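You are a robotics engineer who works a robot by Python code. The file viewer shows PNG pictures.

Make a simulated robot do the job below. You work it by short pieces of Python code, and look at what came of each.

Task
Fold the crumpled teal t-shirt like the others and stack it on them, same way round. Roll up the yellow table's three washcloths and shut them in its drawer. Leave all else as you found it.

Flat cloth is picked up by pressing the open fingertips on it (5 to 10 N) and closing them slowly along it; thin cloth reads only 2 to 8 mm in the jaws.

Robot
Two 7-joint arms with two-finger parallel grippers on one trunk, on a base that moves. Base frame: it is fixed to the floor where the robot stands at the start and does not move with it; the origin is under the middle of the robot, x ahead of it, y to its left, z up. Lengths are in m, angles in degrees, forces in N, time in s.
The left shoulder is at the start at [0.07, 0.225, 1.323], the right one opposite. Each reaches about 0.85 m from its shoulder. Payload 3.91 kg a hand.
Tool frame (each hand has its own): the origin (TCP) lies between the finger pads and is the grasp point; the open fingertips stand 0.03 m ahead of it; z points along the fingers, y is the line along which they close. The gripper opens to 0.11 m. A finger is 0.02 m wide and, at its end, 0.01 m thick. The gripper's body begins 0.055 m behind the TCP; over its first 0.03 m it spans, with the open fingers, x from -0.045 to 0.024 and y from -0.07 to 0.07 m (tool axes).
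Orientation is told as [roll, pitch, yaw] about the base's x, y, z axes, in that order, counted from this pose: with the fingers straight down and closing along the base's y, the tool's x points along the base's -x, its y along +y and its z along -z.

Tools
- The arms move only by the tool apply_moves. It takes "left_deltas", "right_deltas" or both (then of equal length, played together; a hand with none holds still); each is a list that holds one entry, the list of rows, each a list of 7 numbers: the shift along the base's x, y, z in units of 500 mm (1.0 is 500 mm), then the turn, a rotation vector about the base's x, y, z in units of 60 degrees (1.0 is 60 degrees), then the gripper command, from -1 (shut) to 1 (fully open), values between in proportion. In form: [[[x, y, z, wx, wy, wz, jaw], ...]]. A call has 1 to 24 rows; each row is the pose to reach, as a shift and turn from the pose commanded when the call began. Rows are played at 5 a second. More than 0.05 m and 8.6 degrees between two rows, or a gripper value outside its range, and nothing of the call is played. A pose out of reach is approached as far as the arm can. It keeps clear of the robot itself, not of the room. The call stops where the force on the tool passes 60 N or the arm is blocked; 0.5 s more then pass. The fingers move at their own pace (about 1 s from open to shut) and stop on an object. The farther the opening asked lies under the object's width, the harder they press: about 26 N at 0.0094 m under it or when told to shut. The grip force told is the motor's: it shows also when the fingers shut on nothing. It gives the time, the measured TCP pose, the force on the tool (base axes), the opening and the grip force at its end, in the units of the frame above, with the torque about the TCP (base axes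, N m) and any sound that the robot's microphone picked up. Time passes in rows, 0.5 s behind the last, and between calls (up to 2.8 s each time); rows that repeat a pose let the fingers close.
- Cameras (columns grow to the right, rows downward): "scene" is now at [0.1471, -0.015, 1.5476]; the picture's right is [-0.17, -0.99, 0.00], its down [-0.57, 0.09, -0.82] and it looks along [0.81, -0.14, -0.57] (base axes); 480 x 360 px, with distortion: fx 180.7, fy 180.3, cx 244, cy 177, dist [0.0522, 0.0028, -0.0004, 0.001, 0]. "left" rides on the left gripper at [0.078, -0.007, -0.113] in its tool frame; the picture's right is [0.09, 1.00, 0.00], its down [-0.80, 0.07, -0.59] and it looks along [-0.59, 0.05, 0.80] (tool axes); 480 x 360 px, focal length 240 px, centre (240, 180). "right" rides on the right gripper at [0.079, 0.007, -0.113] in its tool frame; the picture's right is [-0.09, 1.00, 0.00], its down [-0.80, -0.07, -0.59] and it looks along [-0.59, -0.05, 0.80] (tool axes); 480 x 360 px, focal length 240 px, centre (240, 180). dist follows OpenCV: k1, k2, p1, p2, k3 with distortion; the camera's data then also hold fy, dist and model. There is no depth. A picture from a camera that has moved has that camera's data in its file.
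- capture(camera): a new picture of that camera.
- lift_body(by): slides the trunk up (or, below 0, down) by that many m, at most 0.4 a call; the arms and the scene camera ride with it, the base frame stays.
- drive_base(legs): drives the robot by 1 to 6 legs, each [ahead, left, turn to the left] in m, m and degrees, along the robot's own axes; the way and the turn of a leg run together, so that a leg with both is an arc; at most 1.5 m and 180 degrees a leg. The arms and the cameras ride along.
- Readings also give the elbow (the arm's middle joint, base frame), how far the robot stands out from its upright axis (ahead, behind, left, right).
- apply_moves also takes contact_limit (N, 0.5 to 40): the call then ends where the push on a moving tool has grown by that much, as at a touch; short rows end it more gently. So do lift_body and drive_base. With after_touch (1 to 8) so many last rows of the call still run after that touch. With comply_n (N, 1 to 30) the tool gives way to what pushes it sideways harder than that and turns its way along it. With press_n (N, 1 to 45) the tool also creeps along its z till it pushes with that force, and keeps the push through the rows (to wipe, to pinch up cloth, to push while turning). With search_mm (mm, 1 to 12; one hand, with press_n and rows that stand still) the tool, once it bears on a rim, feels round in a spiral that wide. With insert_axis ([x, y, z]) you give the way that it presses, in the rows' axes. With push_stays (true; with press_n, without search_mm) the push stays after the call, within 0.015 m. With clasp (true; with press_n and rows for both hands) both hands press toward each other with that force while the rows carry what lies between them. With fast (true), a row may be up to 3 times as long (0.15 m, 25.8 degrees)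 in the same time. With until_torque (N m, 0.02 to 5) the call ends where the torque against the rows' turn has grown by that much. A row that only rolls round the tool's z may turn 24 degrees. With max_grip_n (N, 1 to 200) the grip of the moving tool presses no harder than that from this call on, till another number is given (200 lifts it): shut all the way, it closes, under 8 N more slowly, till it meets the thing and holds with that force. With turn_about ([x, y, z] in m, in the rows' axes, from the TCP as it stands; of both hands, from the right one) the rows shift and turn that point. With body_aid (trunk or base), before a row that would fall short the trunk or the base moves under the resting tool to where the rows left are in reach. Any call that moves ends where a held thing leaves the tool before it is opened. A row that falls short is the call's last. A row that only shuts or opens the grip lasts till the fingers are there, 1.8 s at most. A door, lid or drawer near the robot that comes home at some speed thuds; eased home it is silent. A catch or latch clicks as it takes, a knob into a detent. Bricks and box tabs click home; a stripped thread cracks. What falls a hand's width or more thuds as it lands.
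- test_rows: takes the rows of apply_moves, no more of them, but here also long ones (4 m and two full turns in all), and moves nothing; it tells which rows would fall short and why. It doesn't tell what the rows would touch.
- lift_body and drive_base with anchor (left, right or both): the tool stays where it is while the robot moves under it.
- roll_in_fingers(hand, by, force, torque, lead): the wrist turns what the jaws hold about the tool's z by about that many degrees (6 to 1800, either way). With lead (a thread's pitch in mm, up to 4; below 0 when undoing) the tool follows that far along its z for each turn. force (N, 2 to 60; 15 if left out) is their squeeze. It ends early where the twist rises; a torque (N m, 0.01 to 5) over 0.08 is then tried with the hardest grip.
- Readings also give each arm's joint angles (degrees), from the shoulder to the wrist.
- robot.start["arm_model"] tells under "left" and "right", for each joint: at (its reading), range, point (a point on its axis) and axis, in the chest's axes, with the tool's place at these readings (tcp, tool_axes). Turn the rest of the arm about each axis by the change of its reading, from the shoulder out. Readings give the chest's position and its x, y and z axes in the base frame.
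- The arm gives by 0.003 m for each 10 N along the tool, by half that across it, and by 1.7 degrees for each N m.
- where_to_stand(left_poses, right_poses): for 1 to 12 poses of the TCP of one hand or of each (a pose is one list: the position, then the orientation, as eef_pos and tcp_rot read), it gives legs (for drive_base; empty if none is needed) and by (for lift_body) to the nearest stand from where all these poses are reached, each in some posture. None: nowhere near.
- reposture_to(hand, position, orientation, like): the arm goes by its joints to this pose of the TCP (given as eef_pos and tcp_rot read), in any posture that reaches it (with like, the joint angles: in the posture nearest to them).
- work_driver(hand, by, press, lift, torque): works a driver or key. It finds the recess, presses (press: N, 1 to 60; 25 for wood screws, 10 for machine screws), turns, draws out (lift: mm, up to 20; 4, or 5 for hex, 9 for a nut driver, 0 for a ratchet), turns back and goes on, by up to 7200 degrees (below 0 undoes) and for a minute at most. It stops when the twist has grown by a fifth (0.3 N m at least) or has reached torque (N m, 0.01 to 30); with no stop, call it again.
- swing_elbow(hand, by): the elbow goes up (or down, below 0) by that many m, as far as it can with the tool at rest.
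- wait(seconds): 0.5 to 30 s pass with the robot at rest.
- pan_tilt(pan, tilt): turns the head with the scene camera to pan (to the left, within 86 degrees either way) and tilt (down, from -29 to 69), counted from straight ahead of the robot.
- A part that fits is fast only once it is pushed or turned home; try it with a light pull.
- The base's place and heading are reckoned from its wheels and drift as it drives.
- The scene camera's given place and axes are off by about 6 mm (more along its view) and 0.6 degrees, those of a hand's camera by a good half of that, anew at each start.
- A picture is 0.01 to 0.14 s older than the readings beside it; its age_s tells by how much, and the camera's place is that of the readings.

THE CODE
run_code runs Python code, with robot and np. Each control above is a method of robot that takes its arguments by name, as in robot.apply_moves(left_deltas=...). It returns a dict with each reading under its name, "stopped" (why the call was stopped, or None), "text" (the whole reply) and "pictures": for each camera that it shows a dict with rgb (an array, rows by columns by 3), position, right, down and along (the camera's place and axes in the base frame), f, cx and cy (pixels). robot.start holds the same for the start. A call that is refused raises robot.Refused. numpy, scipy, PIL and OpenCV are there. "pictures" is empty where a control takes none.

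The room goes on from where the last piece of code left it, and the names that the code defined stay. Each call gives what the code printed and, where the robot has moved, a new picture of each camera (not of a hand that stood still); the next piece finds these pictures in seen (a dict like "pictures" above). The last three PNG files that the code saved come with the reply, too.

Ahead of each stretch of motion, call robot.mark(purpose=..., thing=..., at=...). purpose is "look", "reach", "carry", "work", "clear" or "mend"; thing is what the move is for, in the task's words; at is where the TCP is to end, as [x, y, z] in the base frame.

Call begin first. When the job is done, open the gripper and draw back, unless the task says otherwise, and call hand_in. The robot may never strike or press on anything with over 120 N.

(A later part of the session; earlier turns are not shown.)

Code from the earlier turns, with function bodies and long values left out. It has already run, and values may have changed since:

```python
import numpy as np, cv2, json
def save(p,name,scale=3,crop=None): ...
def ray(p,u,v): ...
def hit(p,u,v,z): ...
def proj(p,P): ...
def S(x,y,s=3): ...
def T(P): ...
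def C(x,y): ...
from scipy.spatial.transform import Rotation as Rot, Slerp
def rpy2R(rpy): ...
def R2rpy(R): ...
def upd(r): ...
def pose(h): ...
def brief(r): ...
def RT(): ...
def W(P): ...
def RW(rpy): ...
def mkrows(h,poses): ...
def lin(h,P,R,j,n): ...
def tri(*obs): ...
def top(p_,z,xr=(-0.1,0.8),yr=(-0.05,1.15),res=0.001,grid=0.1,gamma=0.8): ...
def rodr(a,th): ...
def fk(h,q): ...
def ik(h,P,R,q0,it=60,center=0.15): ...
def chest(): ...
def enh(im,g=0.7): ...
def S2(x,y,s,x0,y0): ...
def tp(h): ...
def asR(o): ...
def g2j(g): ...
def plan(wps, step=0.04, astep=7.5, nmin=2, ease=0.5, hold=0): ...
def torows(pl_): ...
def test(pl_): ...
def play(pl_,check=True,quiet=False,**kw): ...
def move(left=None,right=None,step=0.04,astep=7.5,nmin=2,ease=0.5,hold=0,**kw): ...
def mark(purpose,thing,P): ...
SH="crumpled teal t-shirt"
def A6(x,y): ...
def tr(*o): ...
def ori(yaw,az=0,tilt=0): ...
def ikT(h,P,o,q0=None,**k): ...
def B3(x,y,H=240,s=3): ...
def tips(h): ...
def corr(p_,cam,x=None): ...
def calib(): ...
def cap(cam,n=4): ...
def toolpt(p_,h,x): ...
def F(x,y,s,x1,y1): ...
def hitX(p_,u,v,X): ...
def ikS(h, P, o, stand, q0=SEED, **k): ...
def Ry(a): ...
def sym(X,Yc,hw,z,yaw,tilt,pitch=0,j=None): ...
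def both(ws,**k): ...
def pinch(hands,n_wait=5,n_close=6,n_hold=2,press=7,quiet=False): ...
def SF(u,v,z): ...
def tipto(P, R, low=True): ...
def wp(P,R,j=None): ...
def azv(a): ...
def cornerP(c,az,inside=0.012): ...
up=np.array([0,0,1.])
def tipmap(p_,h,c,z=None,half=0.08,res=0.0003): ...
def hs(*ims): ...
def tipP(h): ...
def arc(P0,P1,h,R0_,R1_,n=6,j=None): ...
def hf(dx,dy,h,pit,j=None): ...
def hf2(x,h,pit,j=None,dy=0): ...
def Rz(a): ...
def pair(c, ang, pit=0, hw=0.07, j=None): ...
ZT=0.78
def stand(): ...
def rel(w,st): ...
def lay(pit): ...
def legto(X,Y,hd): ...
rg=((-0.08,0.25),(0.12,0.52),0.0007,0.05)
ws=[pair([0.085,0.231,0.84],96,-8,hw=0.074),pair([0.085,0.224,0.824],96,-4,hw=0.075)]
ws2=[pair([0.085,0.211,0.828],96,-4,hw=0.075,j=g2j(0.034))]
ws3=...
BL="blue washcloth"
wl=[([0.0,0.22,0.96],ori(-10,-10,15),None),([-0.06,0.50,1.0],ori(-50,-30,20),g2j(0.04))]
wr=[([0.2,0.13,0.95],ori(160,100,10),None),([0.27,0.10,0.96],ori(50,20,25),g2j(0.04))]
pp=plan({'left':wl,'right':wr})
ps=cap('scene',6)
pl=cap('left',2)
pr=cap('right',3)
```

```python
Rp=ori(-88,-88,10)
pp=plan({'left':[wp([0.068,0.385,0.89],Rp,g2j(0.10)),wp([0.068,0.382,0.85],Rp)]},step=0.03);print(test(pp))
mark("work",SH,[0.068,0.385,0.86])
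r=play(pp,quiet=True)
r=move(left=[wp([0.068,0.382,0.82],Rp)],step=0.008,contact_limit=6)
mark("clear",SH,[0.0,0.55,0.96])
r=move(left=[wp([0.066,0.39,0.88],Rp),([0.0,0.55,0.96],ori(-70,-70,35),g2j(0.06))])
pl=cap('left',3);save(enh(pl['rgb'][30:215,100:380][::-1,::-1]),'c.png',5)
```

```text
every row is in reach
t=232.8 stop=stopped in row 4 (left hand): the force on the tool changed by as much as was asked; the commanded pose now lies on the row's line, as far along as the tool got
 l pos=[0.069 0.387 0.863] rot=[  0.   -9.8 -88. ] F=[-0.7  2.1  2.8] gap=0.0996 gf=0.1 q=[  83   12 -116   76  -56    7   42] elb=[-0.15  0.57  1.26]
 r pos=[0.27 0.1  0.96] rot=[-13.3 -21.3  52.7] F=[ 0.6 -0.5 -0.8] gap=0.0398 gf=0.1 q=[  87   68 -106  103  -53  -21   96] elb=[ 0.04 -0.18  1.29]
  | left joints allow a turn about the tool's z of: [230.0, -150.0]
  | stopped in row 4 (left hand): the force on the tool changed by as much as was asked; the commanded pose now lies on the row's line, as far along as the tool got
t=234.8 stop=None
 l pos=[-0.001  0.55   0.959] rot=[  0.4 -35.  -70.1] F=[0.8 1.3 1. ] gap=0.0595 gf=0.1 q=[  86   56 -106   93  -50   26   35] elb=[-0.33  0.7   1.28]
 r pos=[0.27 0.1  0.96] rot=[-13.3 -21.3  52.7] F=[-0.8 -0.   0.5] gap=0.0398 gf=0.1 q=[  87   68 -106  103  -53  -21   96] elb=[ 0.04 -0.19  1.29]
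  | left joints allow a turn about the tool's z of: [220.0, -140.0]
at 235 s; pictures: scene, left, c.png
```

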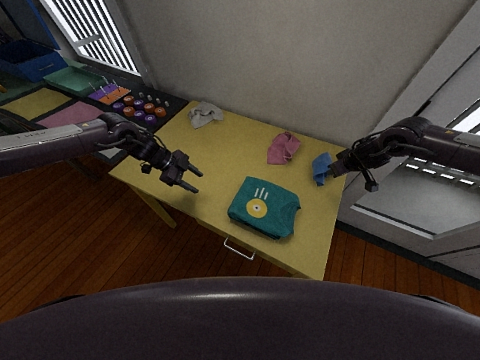

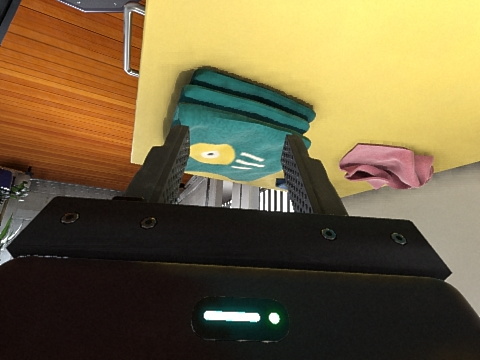

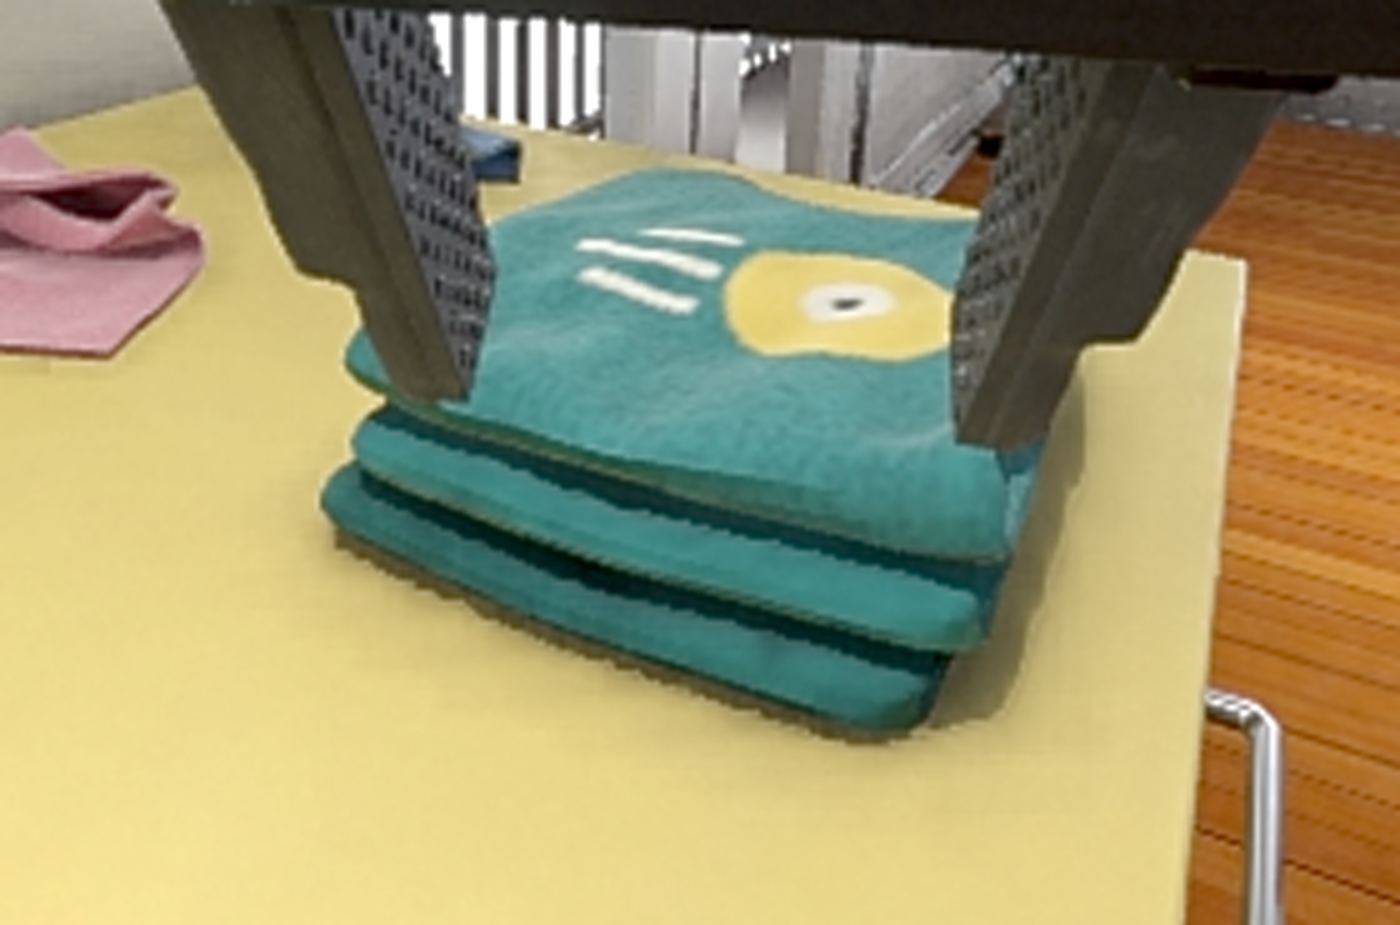

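```python
RR=ori(8,8,22);PR=np.array([0.316,0.118,ZT])
pp=plan({'right':[wp(PR+[-0.012,0,0.06],RR,g2j(0.06))]});print(test(pp))
mark("reach",BL,PR)
r=play(pp)
pr=cap('right',2)
hs(tipmap(pr,'right',PR+[0.02,0,0],0.784,half=0.1),cv2.resize(enh(pr['rgb'][:220,100:380][::-1,::-1].copy()),None,fx=3,fy=3,interpolation=cv2.INTER_CUBIC)).save('a.png')
```

```text
every row is in reach
t=236.9 stop=None
 l pos=[-0.001  0.55   0.959] rot=[  0.4 -35.  -70.1] F=[ 0.6  1.9 -0.6] gap=0.0595 gf=0.1 q=[  86   56 -106   93  -51   26   35] elb=[-0.33  0.7   1.28]
 r pos=[0.293 0.117 0.872] rot=[ -0.2 -21.9   8.1] F=[-1.5 -2.3  1.9] gap=0.0609 gf=0.1 q=[  74   54 -102   86  -49  -23  134] elb=[ 0.07 -0.13  1.25]
  | right joints allow a turn about the tool's z of: [40.0, -320.0]
at 237 s; pictures: scene, right, a.png
```

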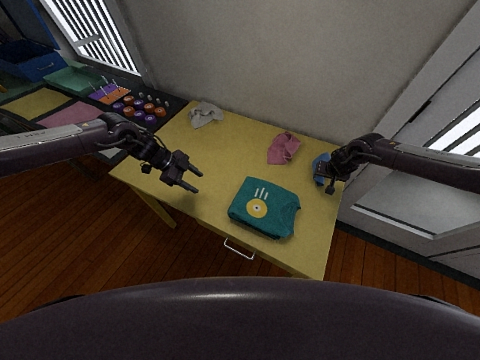

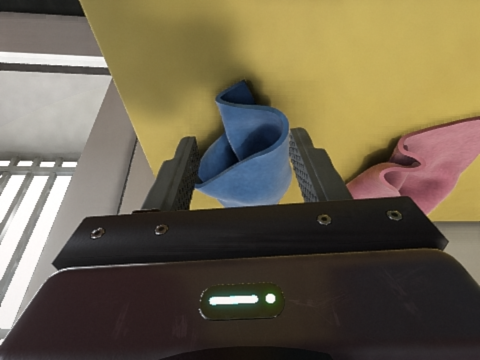

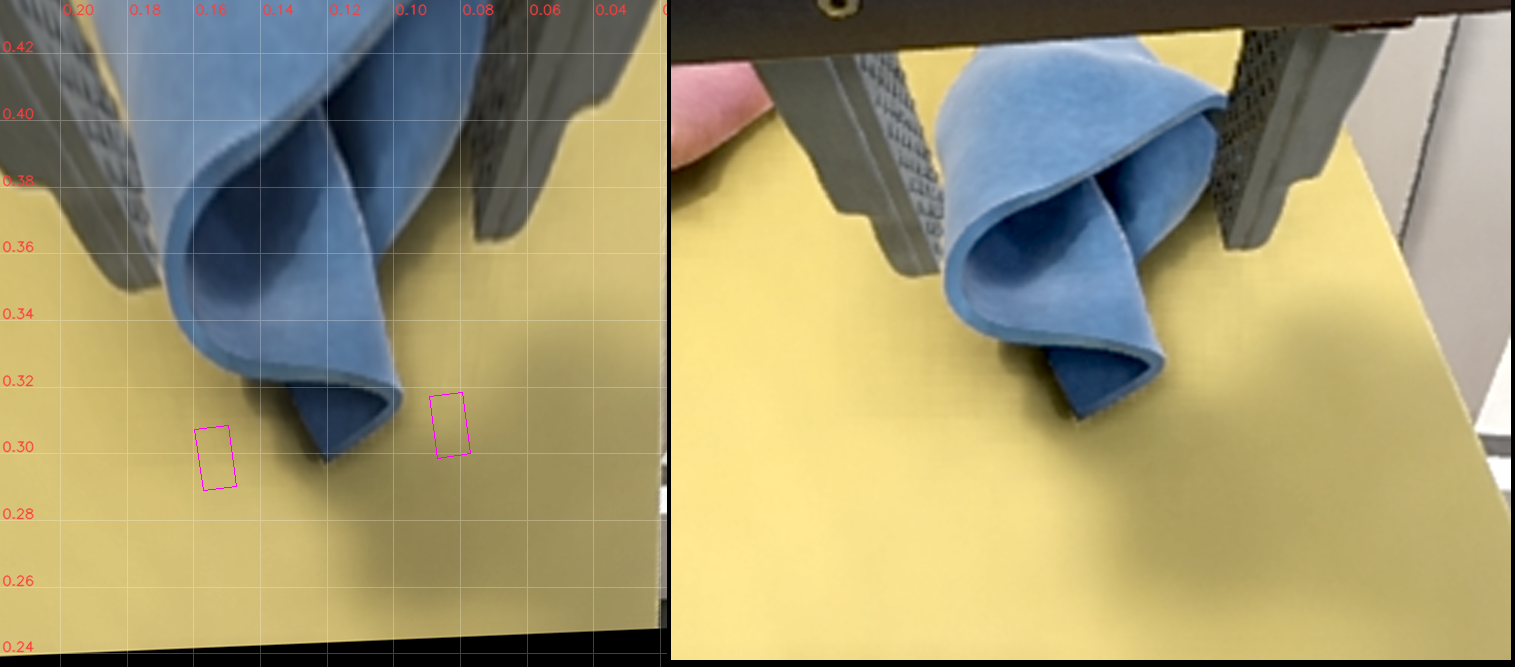

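```python
PR=np.array([0.311,0.12,ZT])
r=move(right=[wp(PR+[-0.008,0,0.025],RR,g2j(0.05)),wp(PR+0.002*up,RR)],step=0.018,quiet=True)
r=pinch(['right'],n_wait=2,n_close=5,n_hold=5,press=5)
wr=[([0.29,0.14,0.92],ori(15,15,30),None),([0.22,0.22,1.16],ori(50,50,50),None)]
mark("carry",BL,wr[-1][0])
r=move(right=wr,hold=3)
ps=cap('scene',3);pr=cap('right',2);save(enh(ps['rgb'][60:240,180:380]),'a.png',5)
```

```text
t=242.7 stop=None
 l pos=[-0.002  0.55   0.959] rot=[  0.4 -35.  -70.1] F=[1.5 1.3 1.1] gap=0.0595 gf=0.0 q=[  86   56 -106   93  -51   26   35] elb=[-0.33  0.7   1.28]
 r pos=[0.3   0.119 0.812] rot=[  0.  -22.1   8. ] F=[-1.3 -1.2  4.6] gap=0.0044 gf=26.0 q=[  68   48 -103   75  -40  -22  130] elb=[ 0.07 -0.1   1.22]
  | right joints allow a turn about the tool's z of: [200.0, -320.0]
t=245.4 stop=None
 l pos=[-0.001  0.55   0.959] rot=[  0.4 -35.  -70.1] F=[-0.2  1.5  0.8] gap=0.0595 gf=0.0 q=[  86   56 -106   93  -51   26   35] elb=[-0.33  0.7   1.28]
 r pos=[0.221 0.22  1.159] rot=[  0.  -50.   49.9] F=[ 0.6 -1.1 -1.2] gap=0.0044 gf=25.7 q=[ 92  75 -86 124 -49 -16 110] elb=[ 0.01 -0.21  1.31]
  | right joints allow a turn about the tool's z of: [60.0, -280.0]
at 246 s; pictures: scene, right, a.png
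```

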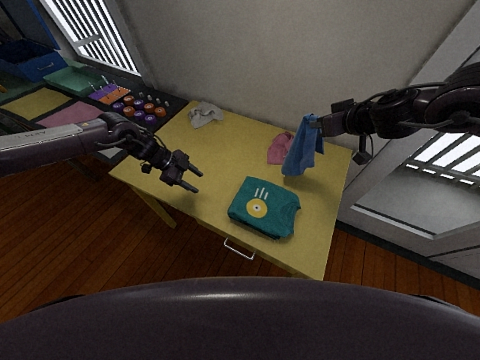

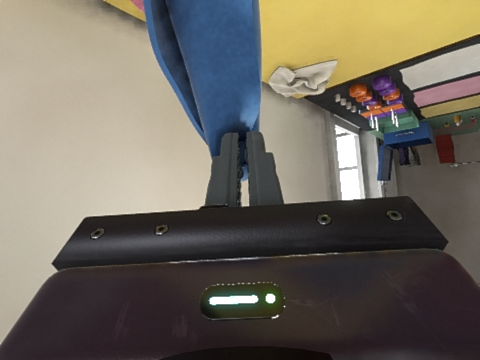

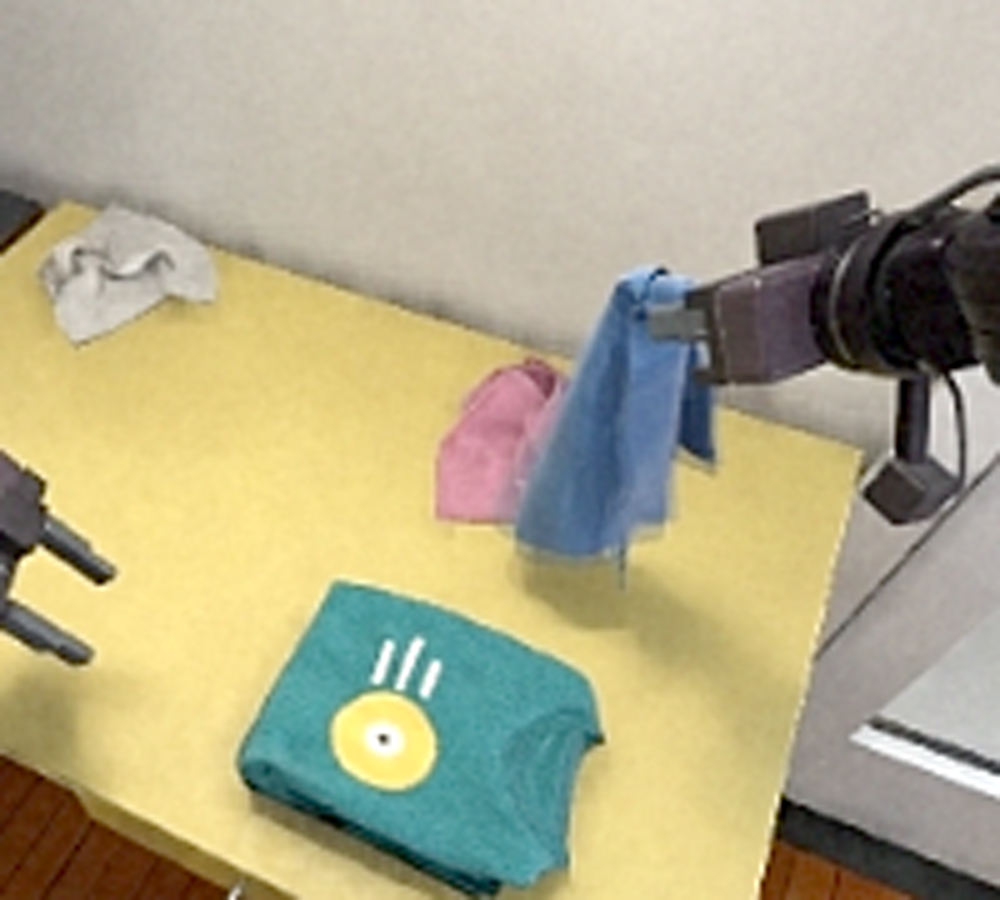

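```python
print([T(hit(ps,*S2(622,588,5,180,60),z)) for z in(0.85,0.88,0.91)])
mark("carry",BL,[0.2,0.62,1.2])
r=move(right=[([0.24,0.27,1.19],ori(65,65,50),None)],quiet=True)
lg=legto(-0.38,0.77,0);print(lg)
r=upd(robot.drive_base(legs=[lg]));brief(r);print(stand())
r=upd(robot.wait(seconds=1.0))
ps=cap('scene',3);pr=cap('right',2);pl=cap('left',2);save(enh(ps['rgb'][60:260,170:370]),'a.png',5)
```

```text
[array([0.265, 0.19 , 0.85 ]), array([0.241, 0.191, 0.88 ]), array([0.217, 0.193, 0.91 ])]
[0.10951403747484585, 0.591720226183868, -25.962564876965967]
t=251.7 stop=None
 l pos=[0.107 0.935 0.959] rot=[  0.3 -35.1 -96.2] F=[-0.3  0.2  0. ] gap=0.0595 gf=0.0 q=[  86   56 -106   93  -51   26   35] elb=[-0.13  1.21  1.28]
 r pos=[0.2   0.577 1.19 ] rot=[  0.2 -49.9  38.9] F=[-1.6  0.7  1.1] gap=0.0044 gf=26.3 q=[ 97  66 -86 112 -48   0  98] elb=[-0.17  0.26  1.32]
(np.float64(-0.3757678608900598), np.float64(0.7521133749113941), np.float64(1.3018), np.float64(0.06256487696597013))
at 254 s; pictures: scene, right, left, a.png
```

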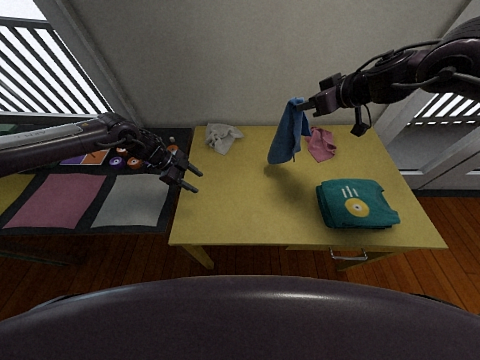

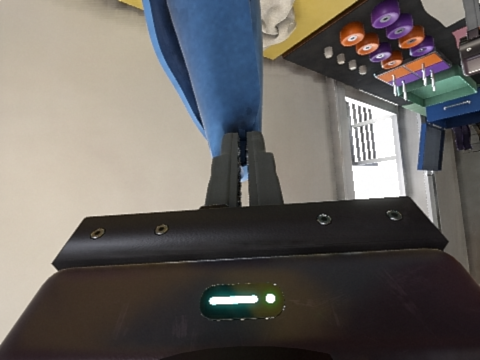

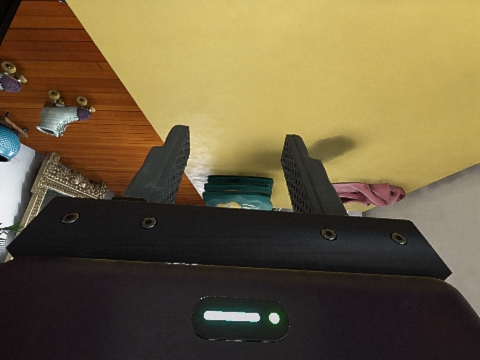

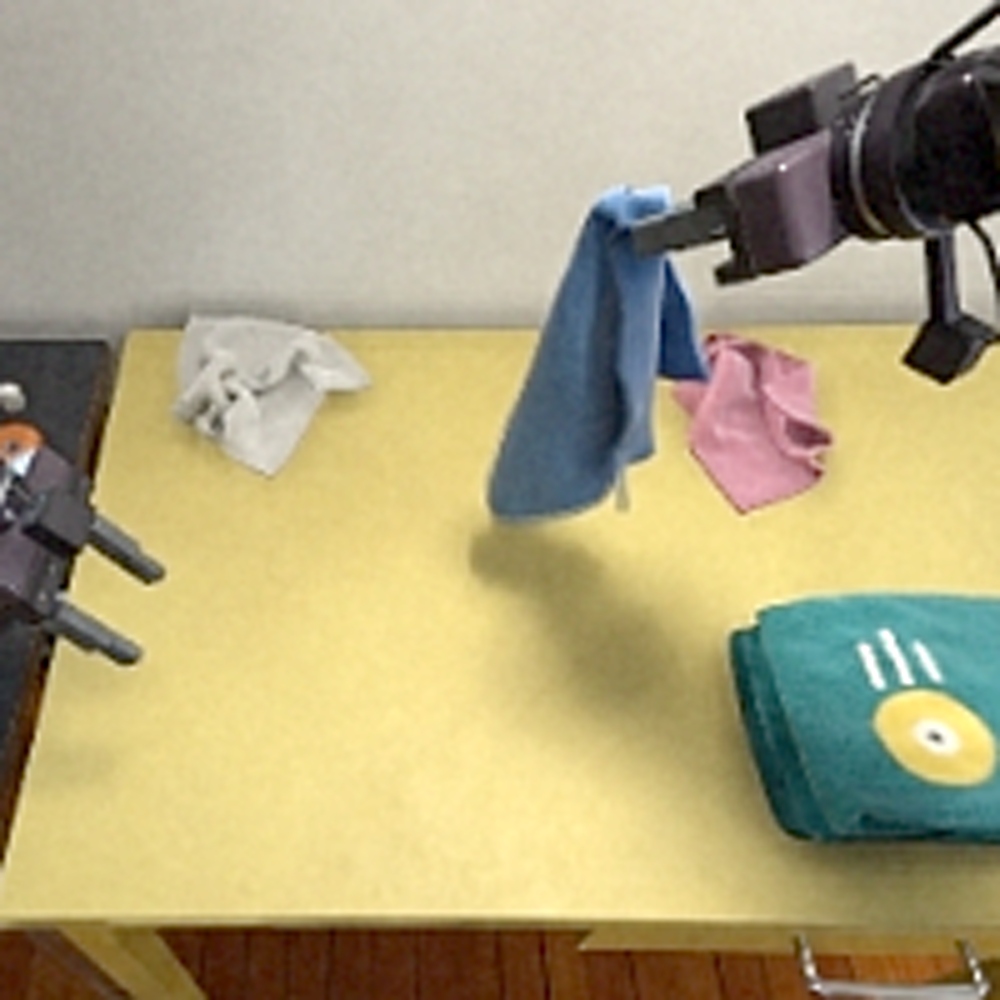

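```python
print('skates',T(hit(pl,60,118,0.05)),T(hit(pl,10,78,0.03)))
def rollR(h,e,phi,az=None):
    # fingers point inward along Y, e degrees below level; phi=0: camera on top; phi>0: top turns away from the robot
    s=-1 if h=='left' else 1
    az=90*s if az is None else az
    B=ori(az+180,az,90-e);return Rot.from_rotvec(B[:,2]*s*np.radians(phi)).as_matrix()@B
wr=[([0.25,0.75,1.15],ori(55,55,50),None),([0.26,0.84,1.07],ori(62,62,50),None),([0.22,0.76,0.96],ori(65,65,45),None),([0.17,0.68,0.86],ori(68,68,42),None),([0.13,0.61,0.822],ori(70,70,40),None)]
wl=[([0.08,0.99,0.97],rollR('left',45,140),None),([0.07,1.01,0.97],rollR('left',42,100),None),([0.07,1.01,0.97],rollR('left',40,65),None),([0.08,0.99,0.96],rollR('left',40,30),None),([0.10,0.97,0.95],rollR('left',40,0),None)]
pp=plan({'left':wl,'right':wr},step=0.03,astep=7.5);print(len(pp['left']),test(pp))
mark("work",BL,wr[-1][0])
r=play(pp)
ps=cap('scene',3);pr=cap('right',2);pl=cap('left',2)
rg=((0.0,0.42),(0.55,1.0),0.0008,0.05)
hs(*[top(x,0.785,*rg) for x in(ps,pl,pr)]).save('a.png')
```

```text
skates [-1.356 -0.484  0.05 ] [-1.367 -0.083  0.03 ]
30 every row is in reach
t=265.6 stop=None
 l pos=[0.1   0.969 0.951] rot=[-0.1 50.1 90.2] F=[2.1 1.4 0.5] gap=0.0595 gf=0.0 q=[  92   62 -125   92  -25   42 -138] elb=[-0.15  1.23  1.3 ]
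 r pos=[0.131 0.61  0.823] rot=[  0.1 -40.   70. ] F=[-0.4  0.1  0.3] gap=0.0044 gf=26.3 q=[  67   47 -111   83  -18   12   56] elb=[-0.11  0.32  1.21]
  | left joints allow a turn about the tool's z of: [40.0, -330.0]
  | right joints allow a turn about the tool's z of: [190.0, -250.0]
at 266 s; pictures: scene, right, left, a.png
```

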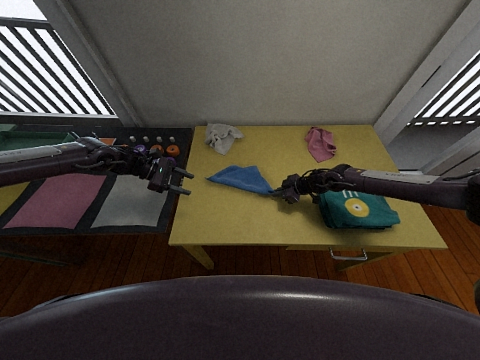

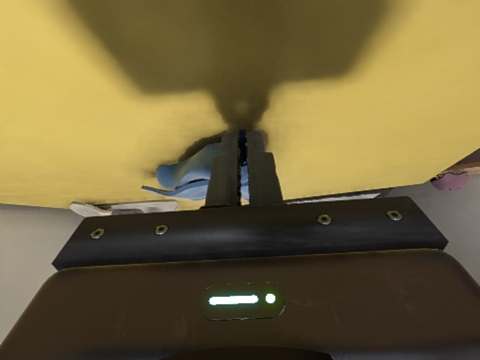

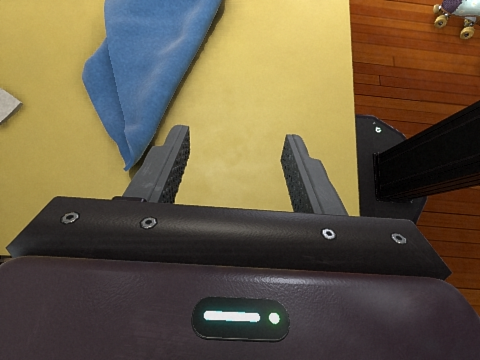

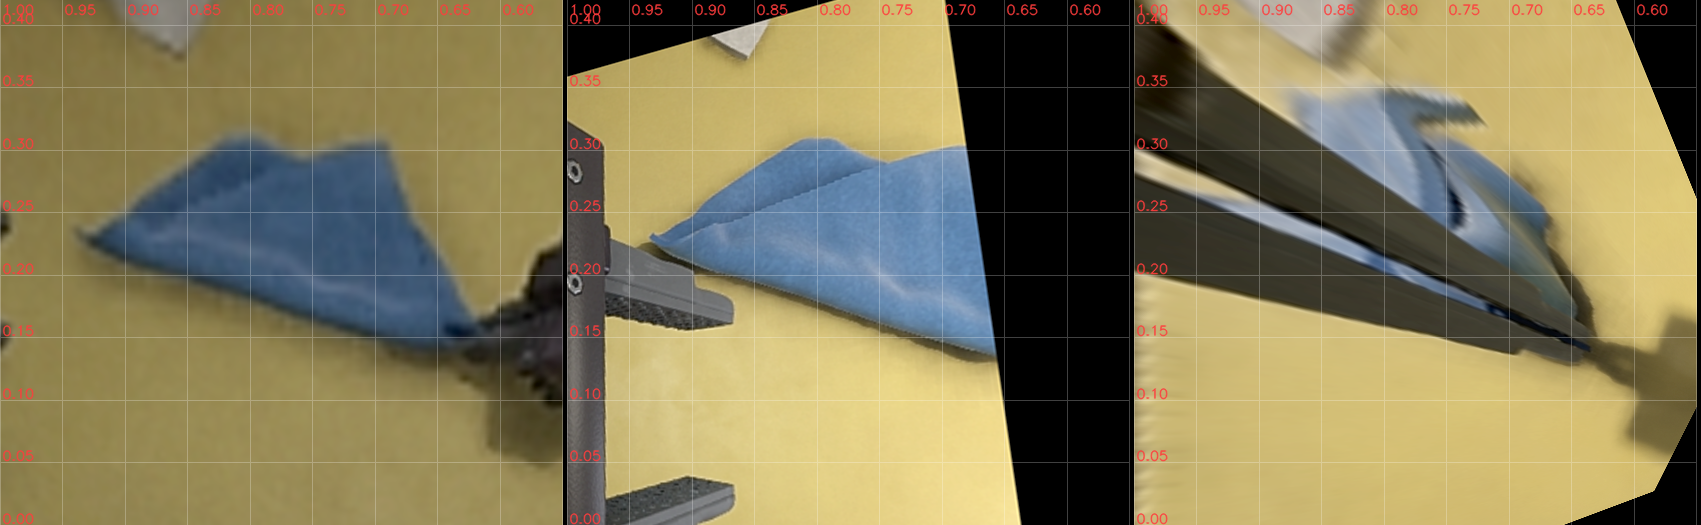

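```python
RL=rollR('left',58,0,-100)
wr=[([0.015,0.64,0.824],ori(62,62,35),None)]
wl=[wp([0.19,0.75,0.86],RL,g2j(0.036))]
pp=plan({'left':wl,'right':wr},step=0.025);print(test(pp))
mark("reach",BL,[0.2,0.72,0.82])
r=play(pp)
ps=cap('scene',3);pl=cap('left',2)
rg=((-0.05,0.37),(0.55,1.0),0.0007,0.05)
hs(*[top(x,0.79,*rg) for x in(ps,pl)]).save('a.png')
```

```text
every row is in reach
t=269.2 stop=None
 l pos=[0.193 0.767 0.891] rot=[-0.1 31.8 79.9] F=[0.2 0.6 0. ] gap=0.0350 gf=0.0 q=[  86   14 -124   60  -32   35 -129] elb=[-0.02  1.03  1.27]
 r pos=[0.014 0.641 0.823] rot=[  0.1 -35.3  62.1] F=[-1.1 -1.3  1.2] gap=0.0044 gf=26.3 q=[  64   55 -115  108  -13  -14   61] elb=[-0.15  0.29  1.21]
  | left joints allow a turn about the tool's z of: [60.0, -360.0]
  | right joints allow a turn about the tool's z of: [120.0, -250.0]
at 269 s; pictures: scene, right, left, a.png
```

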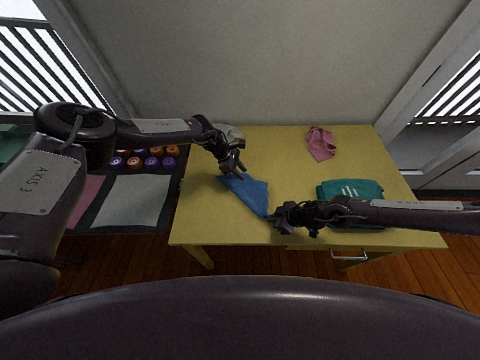

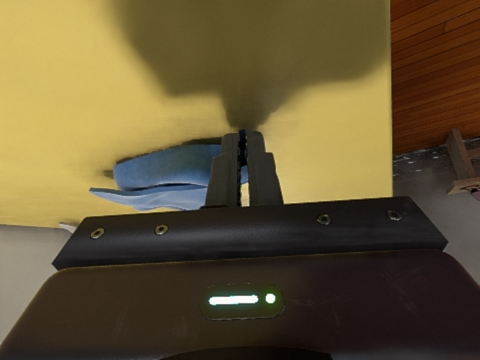

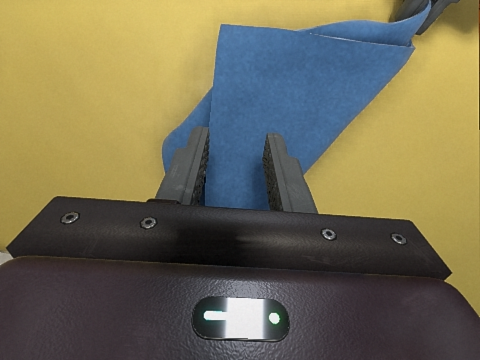

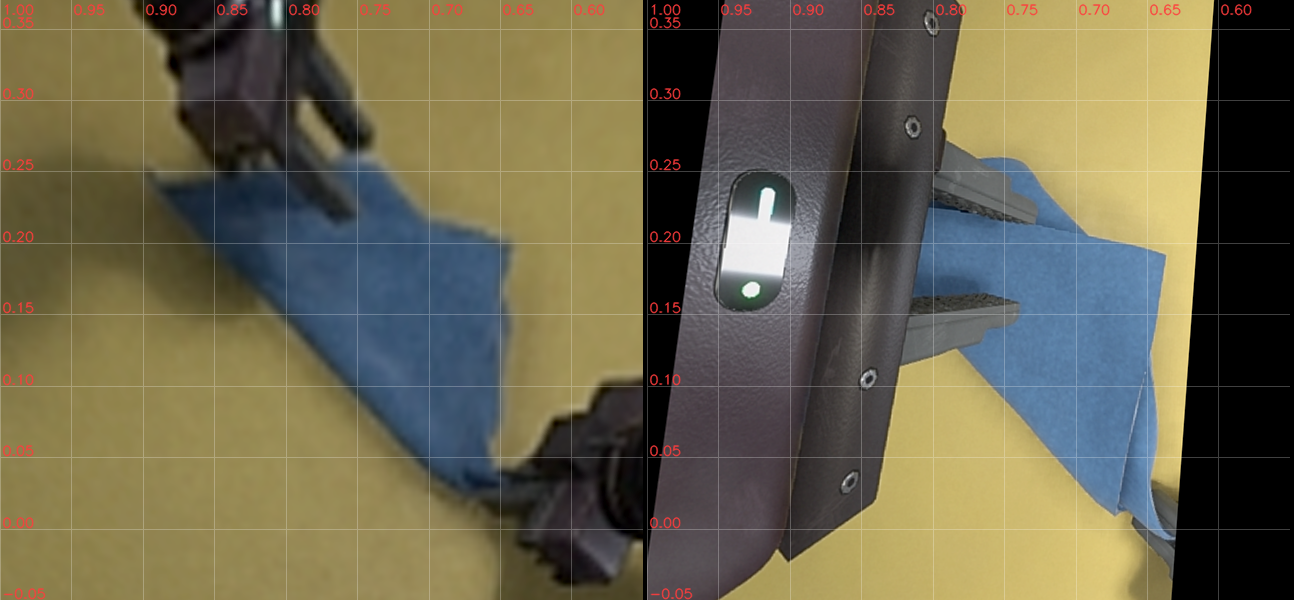

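```python
A=tr((pl,(220,24.5)),(ps,proj(ps,W([0.199,0.643,0.79]))[0]))
mark("reach",BL,[0.18,0.66,0.82])
r=upd(robot.lift_body(by=-0.08,anchor='both'))
RL=ori(65,-100,18);RL=ori(65,-115,18)
PL=cornerP([0.195,0.646],-25,0.011)+[0,0.008,0]
pp=plan({'left':[wp(PL+0.045*up,RL,g2j(0.036))]});print(test(pp))
r=play(pp)
pl=cap('left',2);hs(tipmap(pl,'left',PL,0.80),tipmap(pl,'left',PL,0.785)).save('a.png')
```

```text
[0.192 0.644 0.801] [0.0006, 0.0006]
every row is in reach
t=272.2 stop=None
 l pos=[0.189 0.667 0.855] rot=[ 0.1 18.  65. ] F=[0.5 1.6 0.7] gap=0.0350 gf=0.1 q=[  93  -11 -134   46  -40   44 -128] elb=[-0.02  0.9   1.22]
 r pos=[0.014 0.641 0.824] rot=[  0.1 -35.3  62.1] F=[-0.9 -0.9  0.8] gap=0.0044 gf=26.1 q=[  73   62 -111  121  -25  -15   68] elb=[-0.16  0.27  1.17]
  | left joints allow a turn about the tool's z of: [60.0, -130.0]
at 272 s; pictures: scene, left, a.png
```

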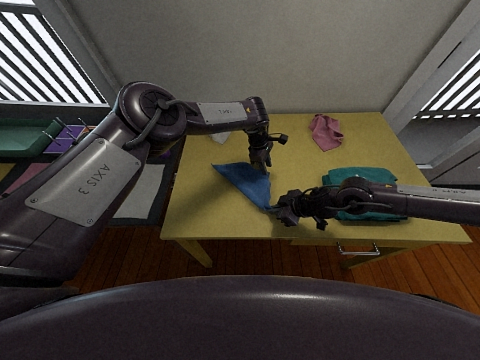

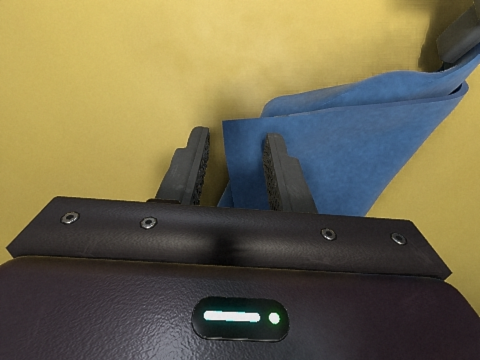

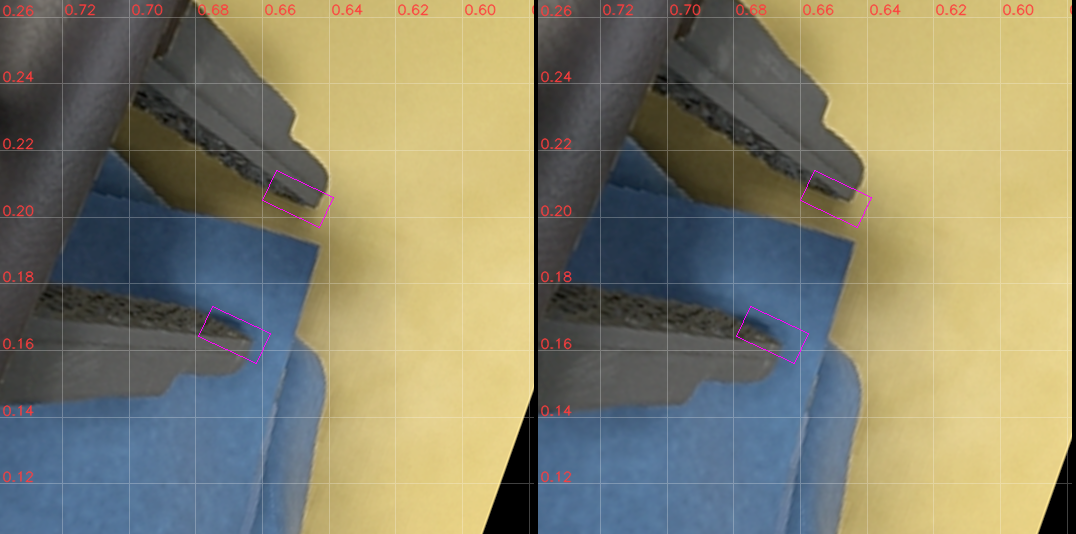

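```python
PL=PL+azv(-25)*0.004+[0,-0.001,0]
r=move(left=[wp(PL+0.003*up,RL,g2j(0.03))],step=0.015,quiet=True)
r=pinch(['left'],n_wait=3,n_close=5,n_hold=4,press=5)
wl=[wp([0.19,0.72,0.89],rollR('left',60,0,-105)),wp([0.16,0.86,1.04],rollR('left',45,0,-85))]
wr=[wp([0.05,0.63,0.89],ori(65,65,40)),wp([0.16,0.655,1.04],ori(75,75,45))]
pp=plan({'left':wl,'right':wr},step=0.03,hold=3);print(test(pp),[round(float(np.linalg.norm(a[0]+0.03*a[1][:,2]-b[0]-0.03*b[1][:,2])),3) for a,b in zip(pp['left'],pp['right'])])
mark("work",BL,wl[-1][0])
r=play(pp)
ps=cap('scene',3);save(enh(ps['rgb'][60:240,150:330]),'a.png',5)
```

```text
t=281.7 stop=None
 l pos=[0.193 0.664 0.819] rot=[-0.1 18.2 64.9] F=[-1.6  1.4  4.9] gap=0.0078 gf=3.1 q=[  87  -15 -138   38  -36   46 -129] elb=[-0.03  0.89  1.19]
 r pos=[0.015 0.64  0.824] rot=[ -0.2 -34.9  62.1] F=[1.7 0.6 0.3] gap=0.0044 gf=25.6 q=[  73   62 -111  120  -25  -16   69] elb=[-0.16  0.27  1.17]
  | left joints allow a turn about the tool's z of: [50.0, -60.0]
every row is in reach [0.165, 0.164, 0.164, 0.165, 0.167, 0.169, 0.172, 0.176, 0.182, 0.19, 0.198, 0.205, 0.205, 0.205, 0.205]
t=284.8 stop=None
 l pos=[0.157 0.881 1.067] rot=[ 0.1 45.3 95.2] F=[ 2.1 -2.4 -0.9] gap=0.0027 gf=20.1 q=[ 108   55 -108   98  -46   37 -117] elb=[-0.13  1.21  1.27]
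 r pos=[0.155 0.636 1.069] rot=[  0.5 -45.3  74.9] F=[-0.5  2.9  0.5] gap=0.0044 gf=26.0 q=[ 97  58 -92 103 -50  24  71] elb=[-0.14  0.28  1.24]
  | left joints allow a turn about the tool's z of: [70.0, -300.0]
  | right joints allow a turn about the tool's z of: [100.0, -260.0]
at 285 s; pictures: scene, right, left, a.png
```

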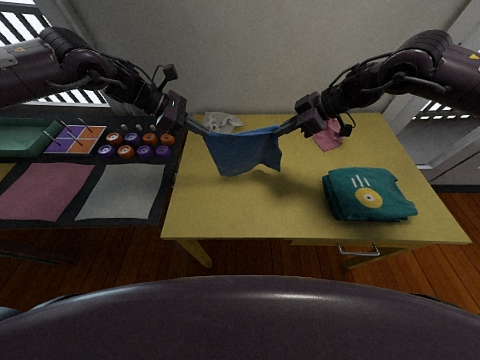

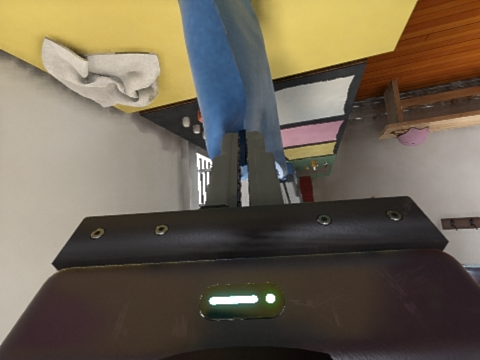

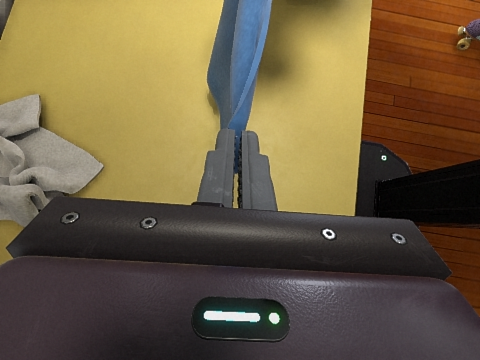

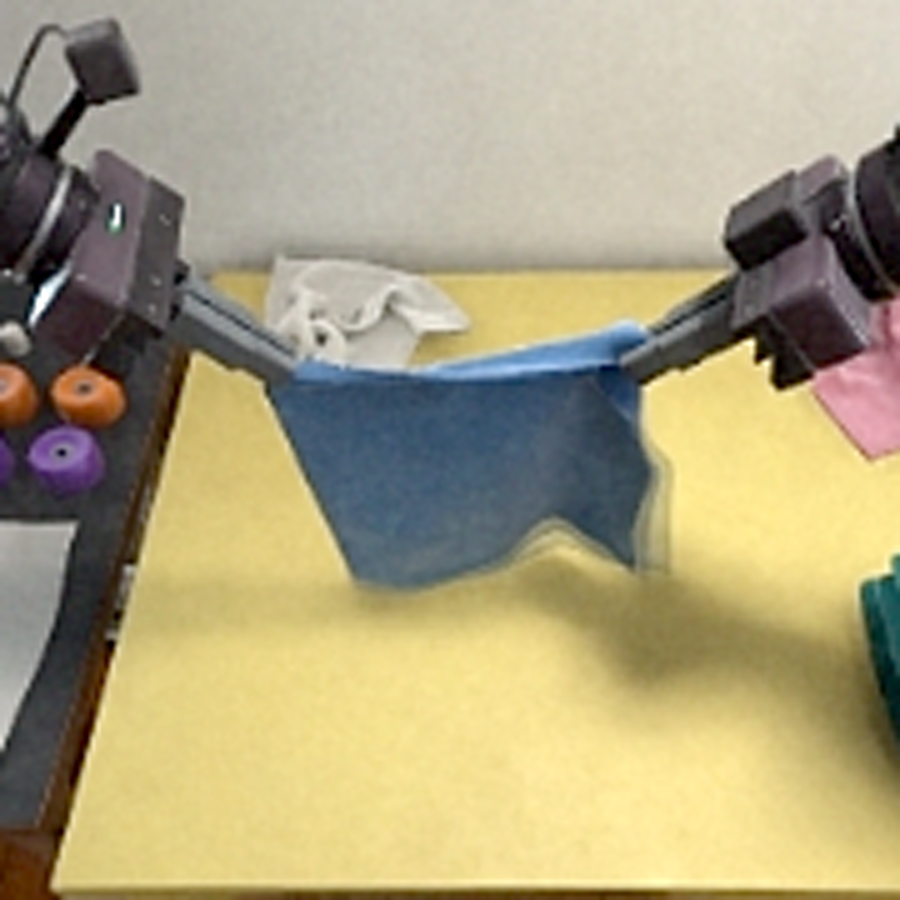

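```python
def two(X,hw,z,RL,RR,Yc=0.76,j=None): return wp([X,Yc+hw,z],RL,j),wp([X,Yc-hw,z],RR,j)
RL=rollR('left',45,0,-88);RR=ori(80,80,42)
ws=[two(0.27,0.104,1.04,RL,RR),two(0.275,0.104,0.985,RL,RR),two(0.20,0.105,0.90,RL,RR),two(0.12,0.106,0.83,RL,RR),two(0.06,0.106,0.792,RL,RR)]
pp=both(ws,step=0.03);print(test(pp))
mark("work",BL,[0.06,0.87,0.82])
r=play(pp,quiet=True)
mark("clear",BL,[0.06,0.90,0.87])
r=play(both([two(0.048,0.108,0.794,RL,RR,j=g2j(0.03))],nmin=3),quiet=True)
wl=[wp([0.04,0.885,0.83],RL,g2j(0.04)),wp([0.045,0.87,0.86],rollR('left',40,0)),wp([0.05,0.86,0.86],rollR('left',38,0)),wp([0.05,0.85,0.85],rollR('left',36,0))]
wr=[wp([0.04,0.635,0.85],ori(80,80,35),g2j(0.04)),wp([0.045,0.645,0.885],rollR('right',55,115)),wp([0.05,0.66,0.885],rollR('right',48,55)),wp([0.05,0.675,0.85],rollR('right',36,0))]
pp=plan({'left':wl,'right':wr},astep=7.5);print(test(pp))
mark("reach",BL,[0.05,0.675,0.85])
r=play(pp)
ps=cap('scene',3);pl=cap('left',2);pr=cap('right',2)
rg=((-0.03,0.37),(0.58,0.94),0.0007,0.05)
hs(*[top(x,0.784,*rg) for x in(ps,pl,pr)]).save('a.png')
```

```text
every row is in reach
right hand would fall short: row 23, 24 (row 23: joint 5, 7 at its end (1 is at the shoulder); short by 0.001 m and 35.0 degrees; another posture of the arm reaches the last pose; with body_aid the robot looks for a place from which the rows are in reach)
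NOT RUN: right hand would fall short: row 23, 24 (row 23: joint 5, 7 at its end (1 is at the shoulder); short by 0.001 m and 35.0 degrees; another posture of the arm reaches the last pose; with body_aid the robot looks for a place from which the rows are in reach)
Traceback (most recent call last):
  File "code71", line 14, in <module>
    r=play(pp)
  File "code11", line 33, in play
    if 'fall short' in t and 'would fall short' in t: print('NOT RUN:',t);raise RuntimeError('short')
                                                                          ^^^^^^^^^^^^^^^^^^^^^^^^^^^
RuntimeError: short
at 294 s; pictures: scene, right, left
```

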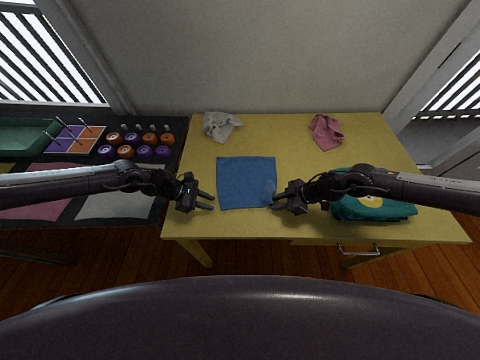

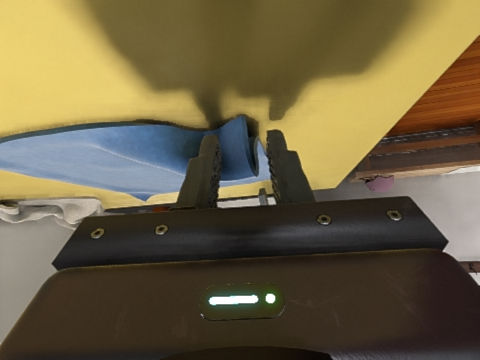

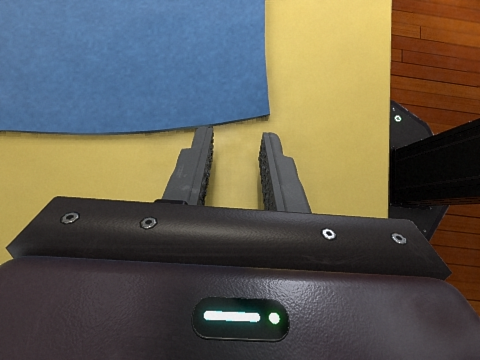

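```python
def mkrows(h,poses):
    P0,Ra=pose(h); rows=[];prev=np.zeros(3)
    for P,R,j in poses:
        v=Rot.from_matrix(R@Ra.T).as_rotvec();n=np.linalg.norm(v)
        if n>1e-6: v=min([v/n*(n+2*np.pi*k) for k in(-2,-1,0,1)],key=lambda x:np.linalg.norm(x-prev))
        prev=v
        rows.append(list((P-P0)/0.5)+list(np.degrees(v)/60)+[float(np.clip(j,-1,1))])
    return [[[float(x) for x in r_] for r_ in rows]]
print(test(pp))
ps=cap('scene',3);pl=cap('left',2)
rg=((-0.03,0.37),(0.58,0.94),0.0007,0.05)
hs(*[top(x,0.784,*rg) for x in(ps,pl)]).save('a.png')
for st in [stand(),(-0.376,0.752,1.12),(-0.376,0.752,1.32)]:
  for X in(0.05,0.15):
    print(st,X)
    q=[90,60,-110,95,-30,40,-130]
    for e,z,phi in[(36,0.78,0),(10,0.9,0),(10,0.9,150),(10,0.9,280)]:
        R=rollR('left',e,phi);print('  ',e,phi,ikS('left',tipto([X,0.84,z],R),R,st,q[:6]+[-130+phi]))
```

```text
every row is in reach
(np.float64(-0.3765192960199918), np.float64(0.7519894989835307), np.float64(1.2219), np.float64(0.06256487696597013)) 0.05
   36 0 [  63   56 -102   95  -25   27 -142] e=0.000 m=30 elb=[-0.15  1.21  1.14]
   10 0 [  59   65  -97   99   -8   50 -133] e=0.000 m=39 elb=[-0.19  1.24  1.15]
   10 150 [ 50  65 -84  99 -17  49  12] e=0.000 m=45 elb=[-0.2   1.24  1.13]
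   10 280 [ 36  61 -64  96 -32  48 133] e=0.000 m=38 elb=[-0.21  1.23  1.1 ]
(np.float64(-0.3765192960199918), np.float64(0.7519894989835307), np.float64(1.2219), np.float64(0.06256487696597013)) 0.15
   36 0 [  71   41 -110   72  -22   40 -136] e=0.000 m=35 elb=[-0.09  1.16  1.14]
   10 0 [  67   50 -102   77   -2   59 -123] e=0.000 m=45 elb=[-0.12  1.2   1.14]
   10 150 [ 60  50 -87  76 -20  58  14] e=0.000 m=57 elb=[-0.13  1.19  1.12]
   10 280 [ 49  45 -65  70 -49  53 123] e=0.000 m=34 elb=[-0.14  1.17  1.08]
(-0.376, 0.752, 1.12) 0.05
   36 0 [  69   65  -93  108  -35   26 -135] e=0.000 m=35 elb=[-0.17  1.24  1.07]
   10 0 [  64   74  -87  111  -15   48 -124] e=0.000 m=32 elb=[-0.22  1.26  1.08]
   10 150 [ 59  73 -81 111 -18  47  24] e=0.000 m=33 elb=[-0.22  1.26  1.07]
   10 280 [ 42  71 -61 110 -28  46 149] e=0.000 m=23 elb=[-0.23  1.25  1.04]
(-0.376, 0.752, 1.12) 0.15
   36 0 [  79   50 -102   86  -33   37 -134] e=0.000 m=38 elb=[-0.11  1.19  1.08]
   10 0 [  74   58  -93   89  -14   55 -120] e=0.000 m=51 elb=[-0.14  1.22  1.07]
   10 150 [ 67  58 -82  88 -24  54  23] e=0.000 m=55 elb=[-0.15  1.22  1.05]
   10 280 [ 50  51 -54  84 -52  48 135] e=0.000 m=31 elb=[-0.15  1.2   1.  ]
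(-0.376, 0.752, 1.32) 0.05
   36 0 [  58   44 -112   77  -11   33 -143] e=0.000 m=29 elb=[-0.12  1.17  1.19]
   10 0 [  55   53 -107   82    5   55 -133] e=0.000 m=39 elb=[-0.15  1.21  1.2 ]
   10 150 [ 45  54 -88  82 -14  54   4] e=0.000 m=58 elb=[-0.17  1.21  1.18]
   10 280 [ 34  50 -70  78 -35  52 120] e=0.000 m=49 elb=[-0.19  1.2   1.15]
(-0.376, 0.752, 1.32) 0.15
   36 0 [  61   29 -116   51   -8   47 -134] e=0.000 m=30 elb=[-0.08  1.11  1.18]
   10 0 [  58   38 -107   57   14   65 -119] e=0.000 m=40 elb=[-0.1   1.15  1.18]
   10 150 [ 54  39 -93  57 -14  65  10] e=0.000 m=49 elb=[-0.11  1.15  1.18]
   10 280 [ 50  33 -78  47 -46  64 113] e=0.000 m=38 elb=[-0.11  1.12  1.16]
at 294 s; pictures: scene, a.png
```

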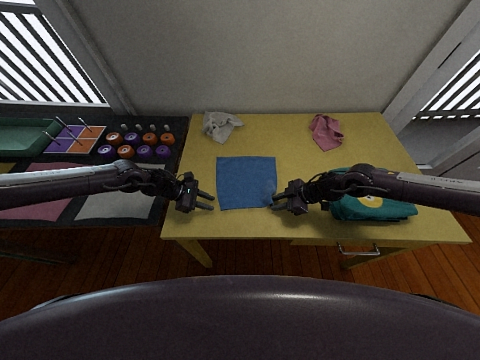

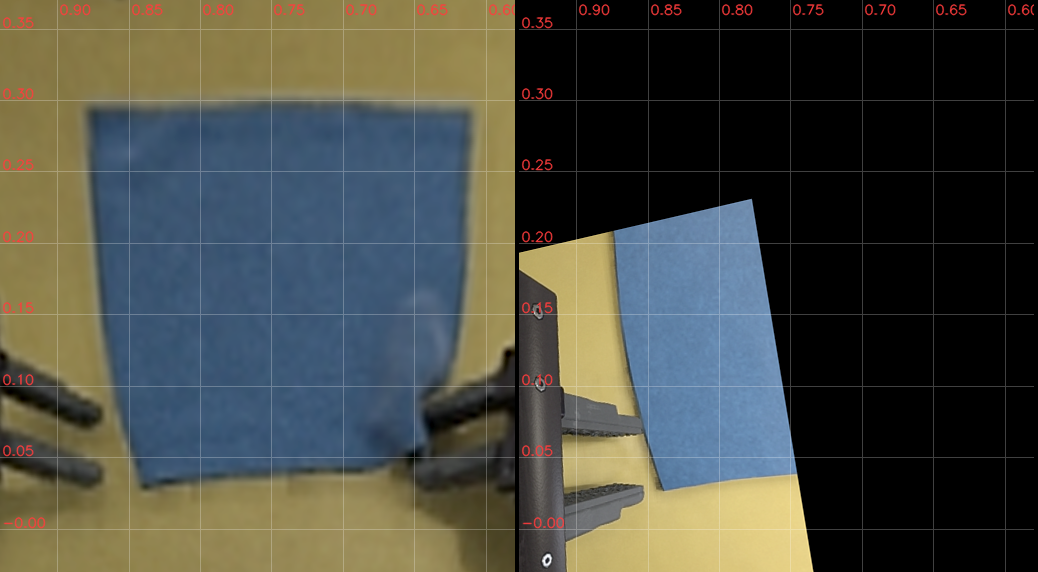

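```python
wl=[wp([0.042,0.86,0.82],RL,g2j(0.04)),wp([0.04,0.85,0.835],rollR('left',40,0)),wp([0.04,0.84,0.835],rollR('left',38,0)),wp([0.04,0.83,0.825],rollR('left',36,0))]
wr=[wp([0.04,0.63,0.85],ori(80,80,35),g2j(0.04)),wp([0.045,0.635,0.885],rollR('right',55,115)),wp([0.05,0.64,0.885],rollR('right',48,55)),wp([0.05,0.64,0.84],rollR('right',36,0))]
pp=plan({'left':wl,'right':wr},astep=7.5)
mark("reach",BL,[0.05,0.64,0.85])
r=play(pp)
ps=cap('scene',3);pl=cap('left',2);pr=cap('right',2)
rg=((-0.03,0.2),(0.58,0.92),0.0006,0.05)
hs(*[top(x,0.784,*rg) for x in(ps,pl,pr)]).save('a.png')
save(enh(pr['rgb'][:200,100:380]),'b.png',4)
```

```text
t=301.3 stop=None
 l pos=[0.04  0.854 0.851] rot=[ 0.3 54.  90.1] F=[ 0.8  2.1 -2.6] gap=0.0401 gf=0.2 q=[  77   60 -114  105  -20   25 -134] elb=[-0.15  1.23  1.18]
 r pos=[0.05  0.616 0.865] rot=[ -0.4  53.8 -90.2] F=[ 0.8 -0.8  2.5] gap=0.0405 gf=0.0 q=[  88   62 -124  104  -18   31 -133] elb=[-0.16  0.27  1.2 ]
  | left joints allow a turn about the tool's z of: [50.0, -320.0]
  | right joints allow a turn about the tool's z of: [320.0, -50.0]
at 301 s; pictures: scene, right, left, a.png, b.png
```

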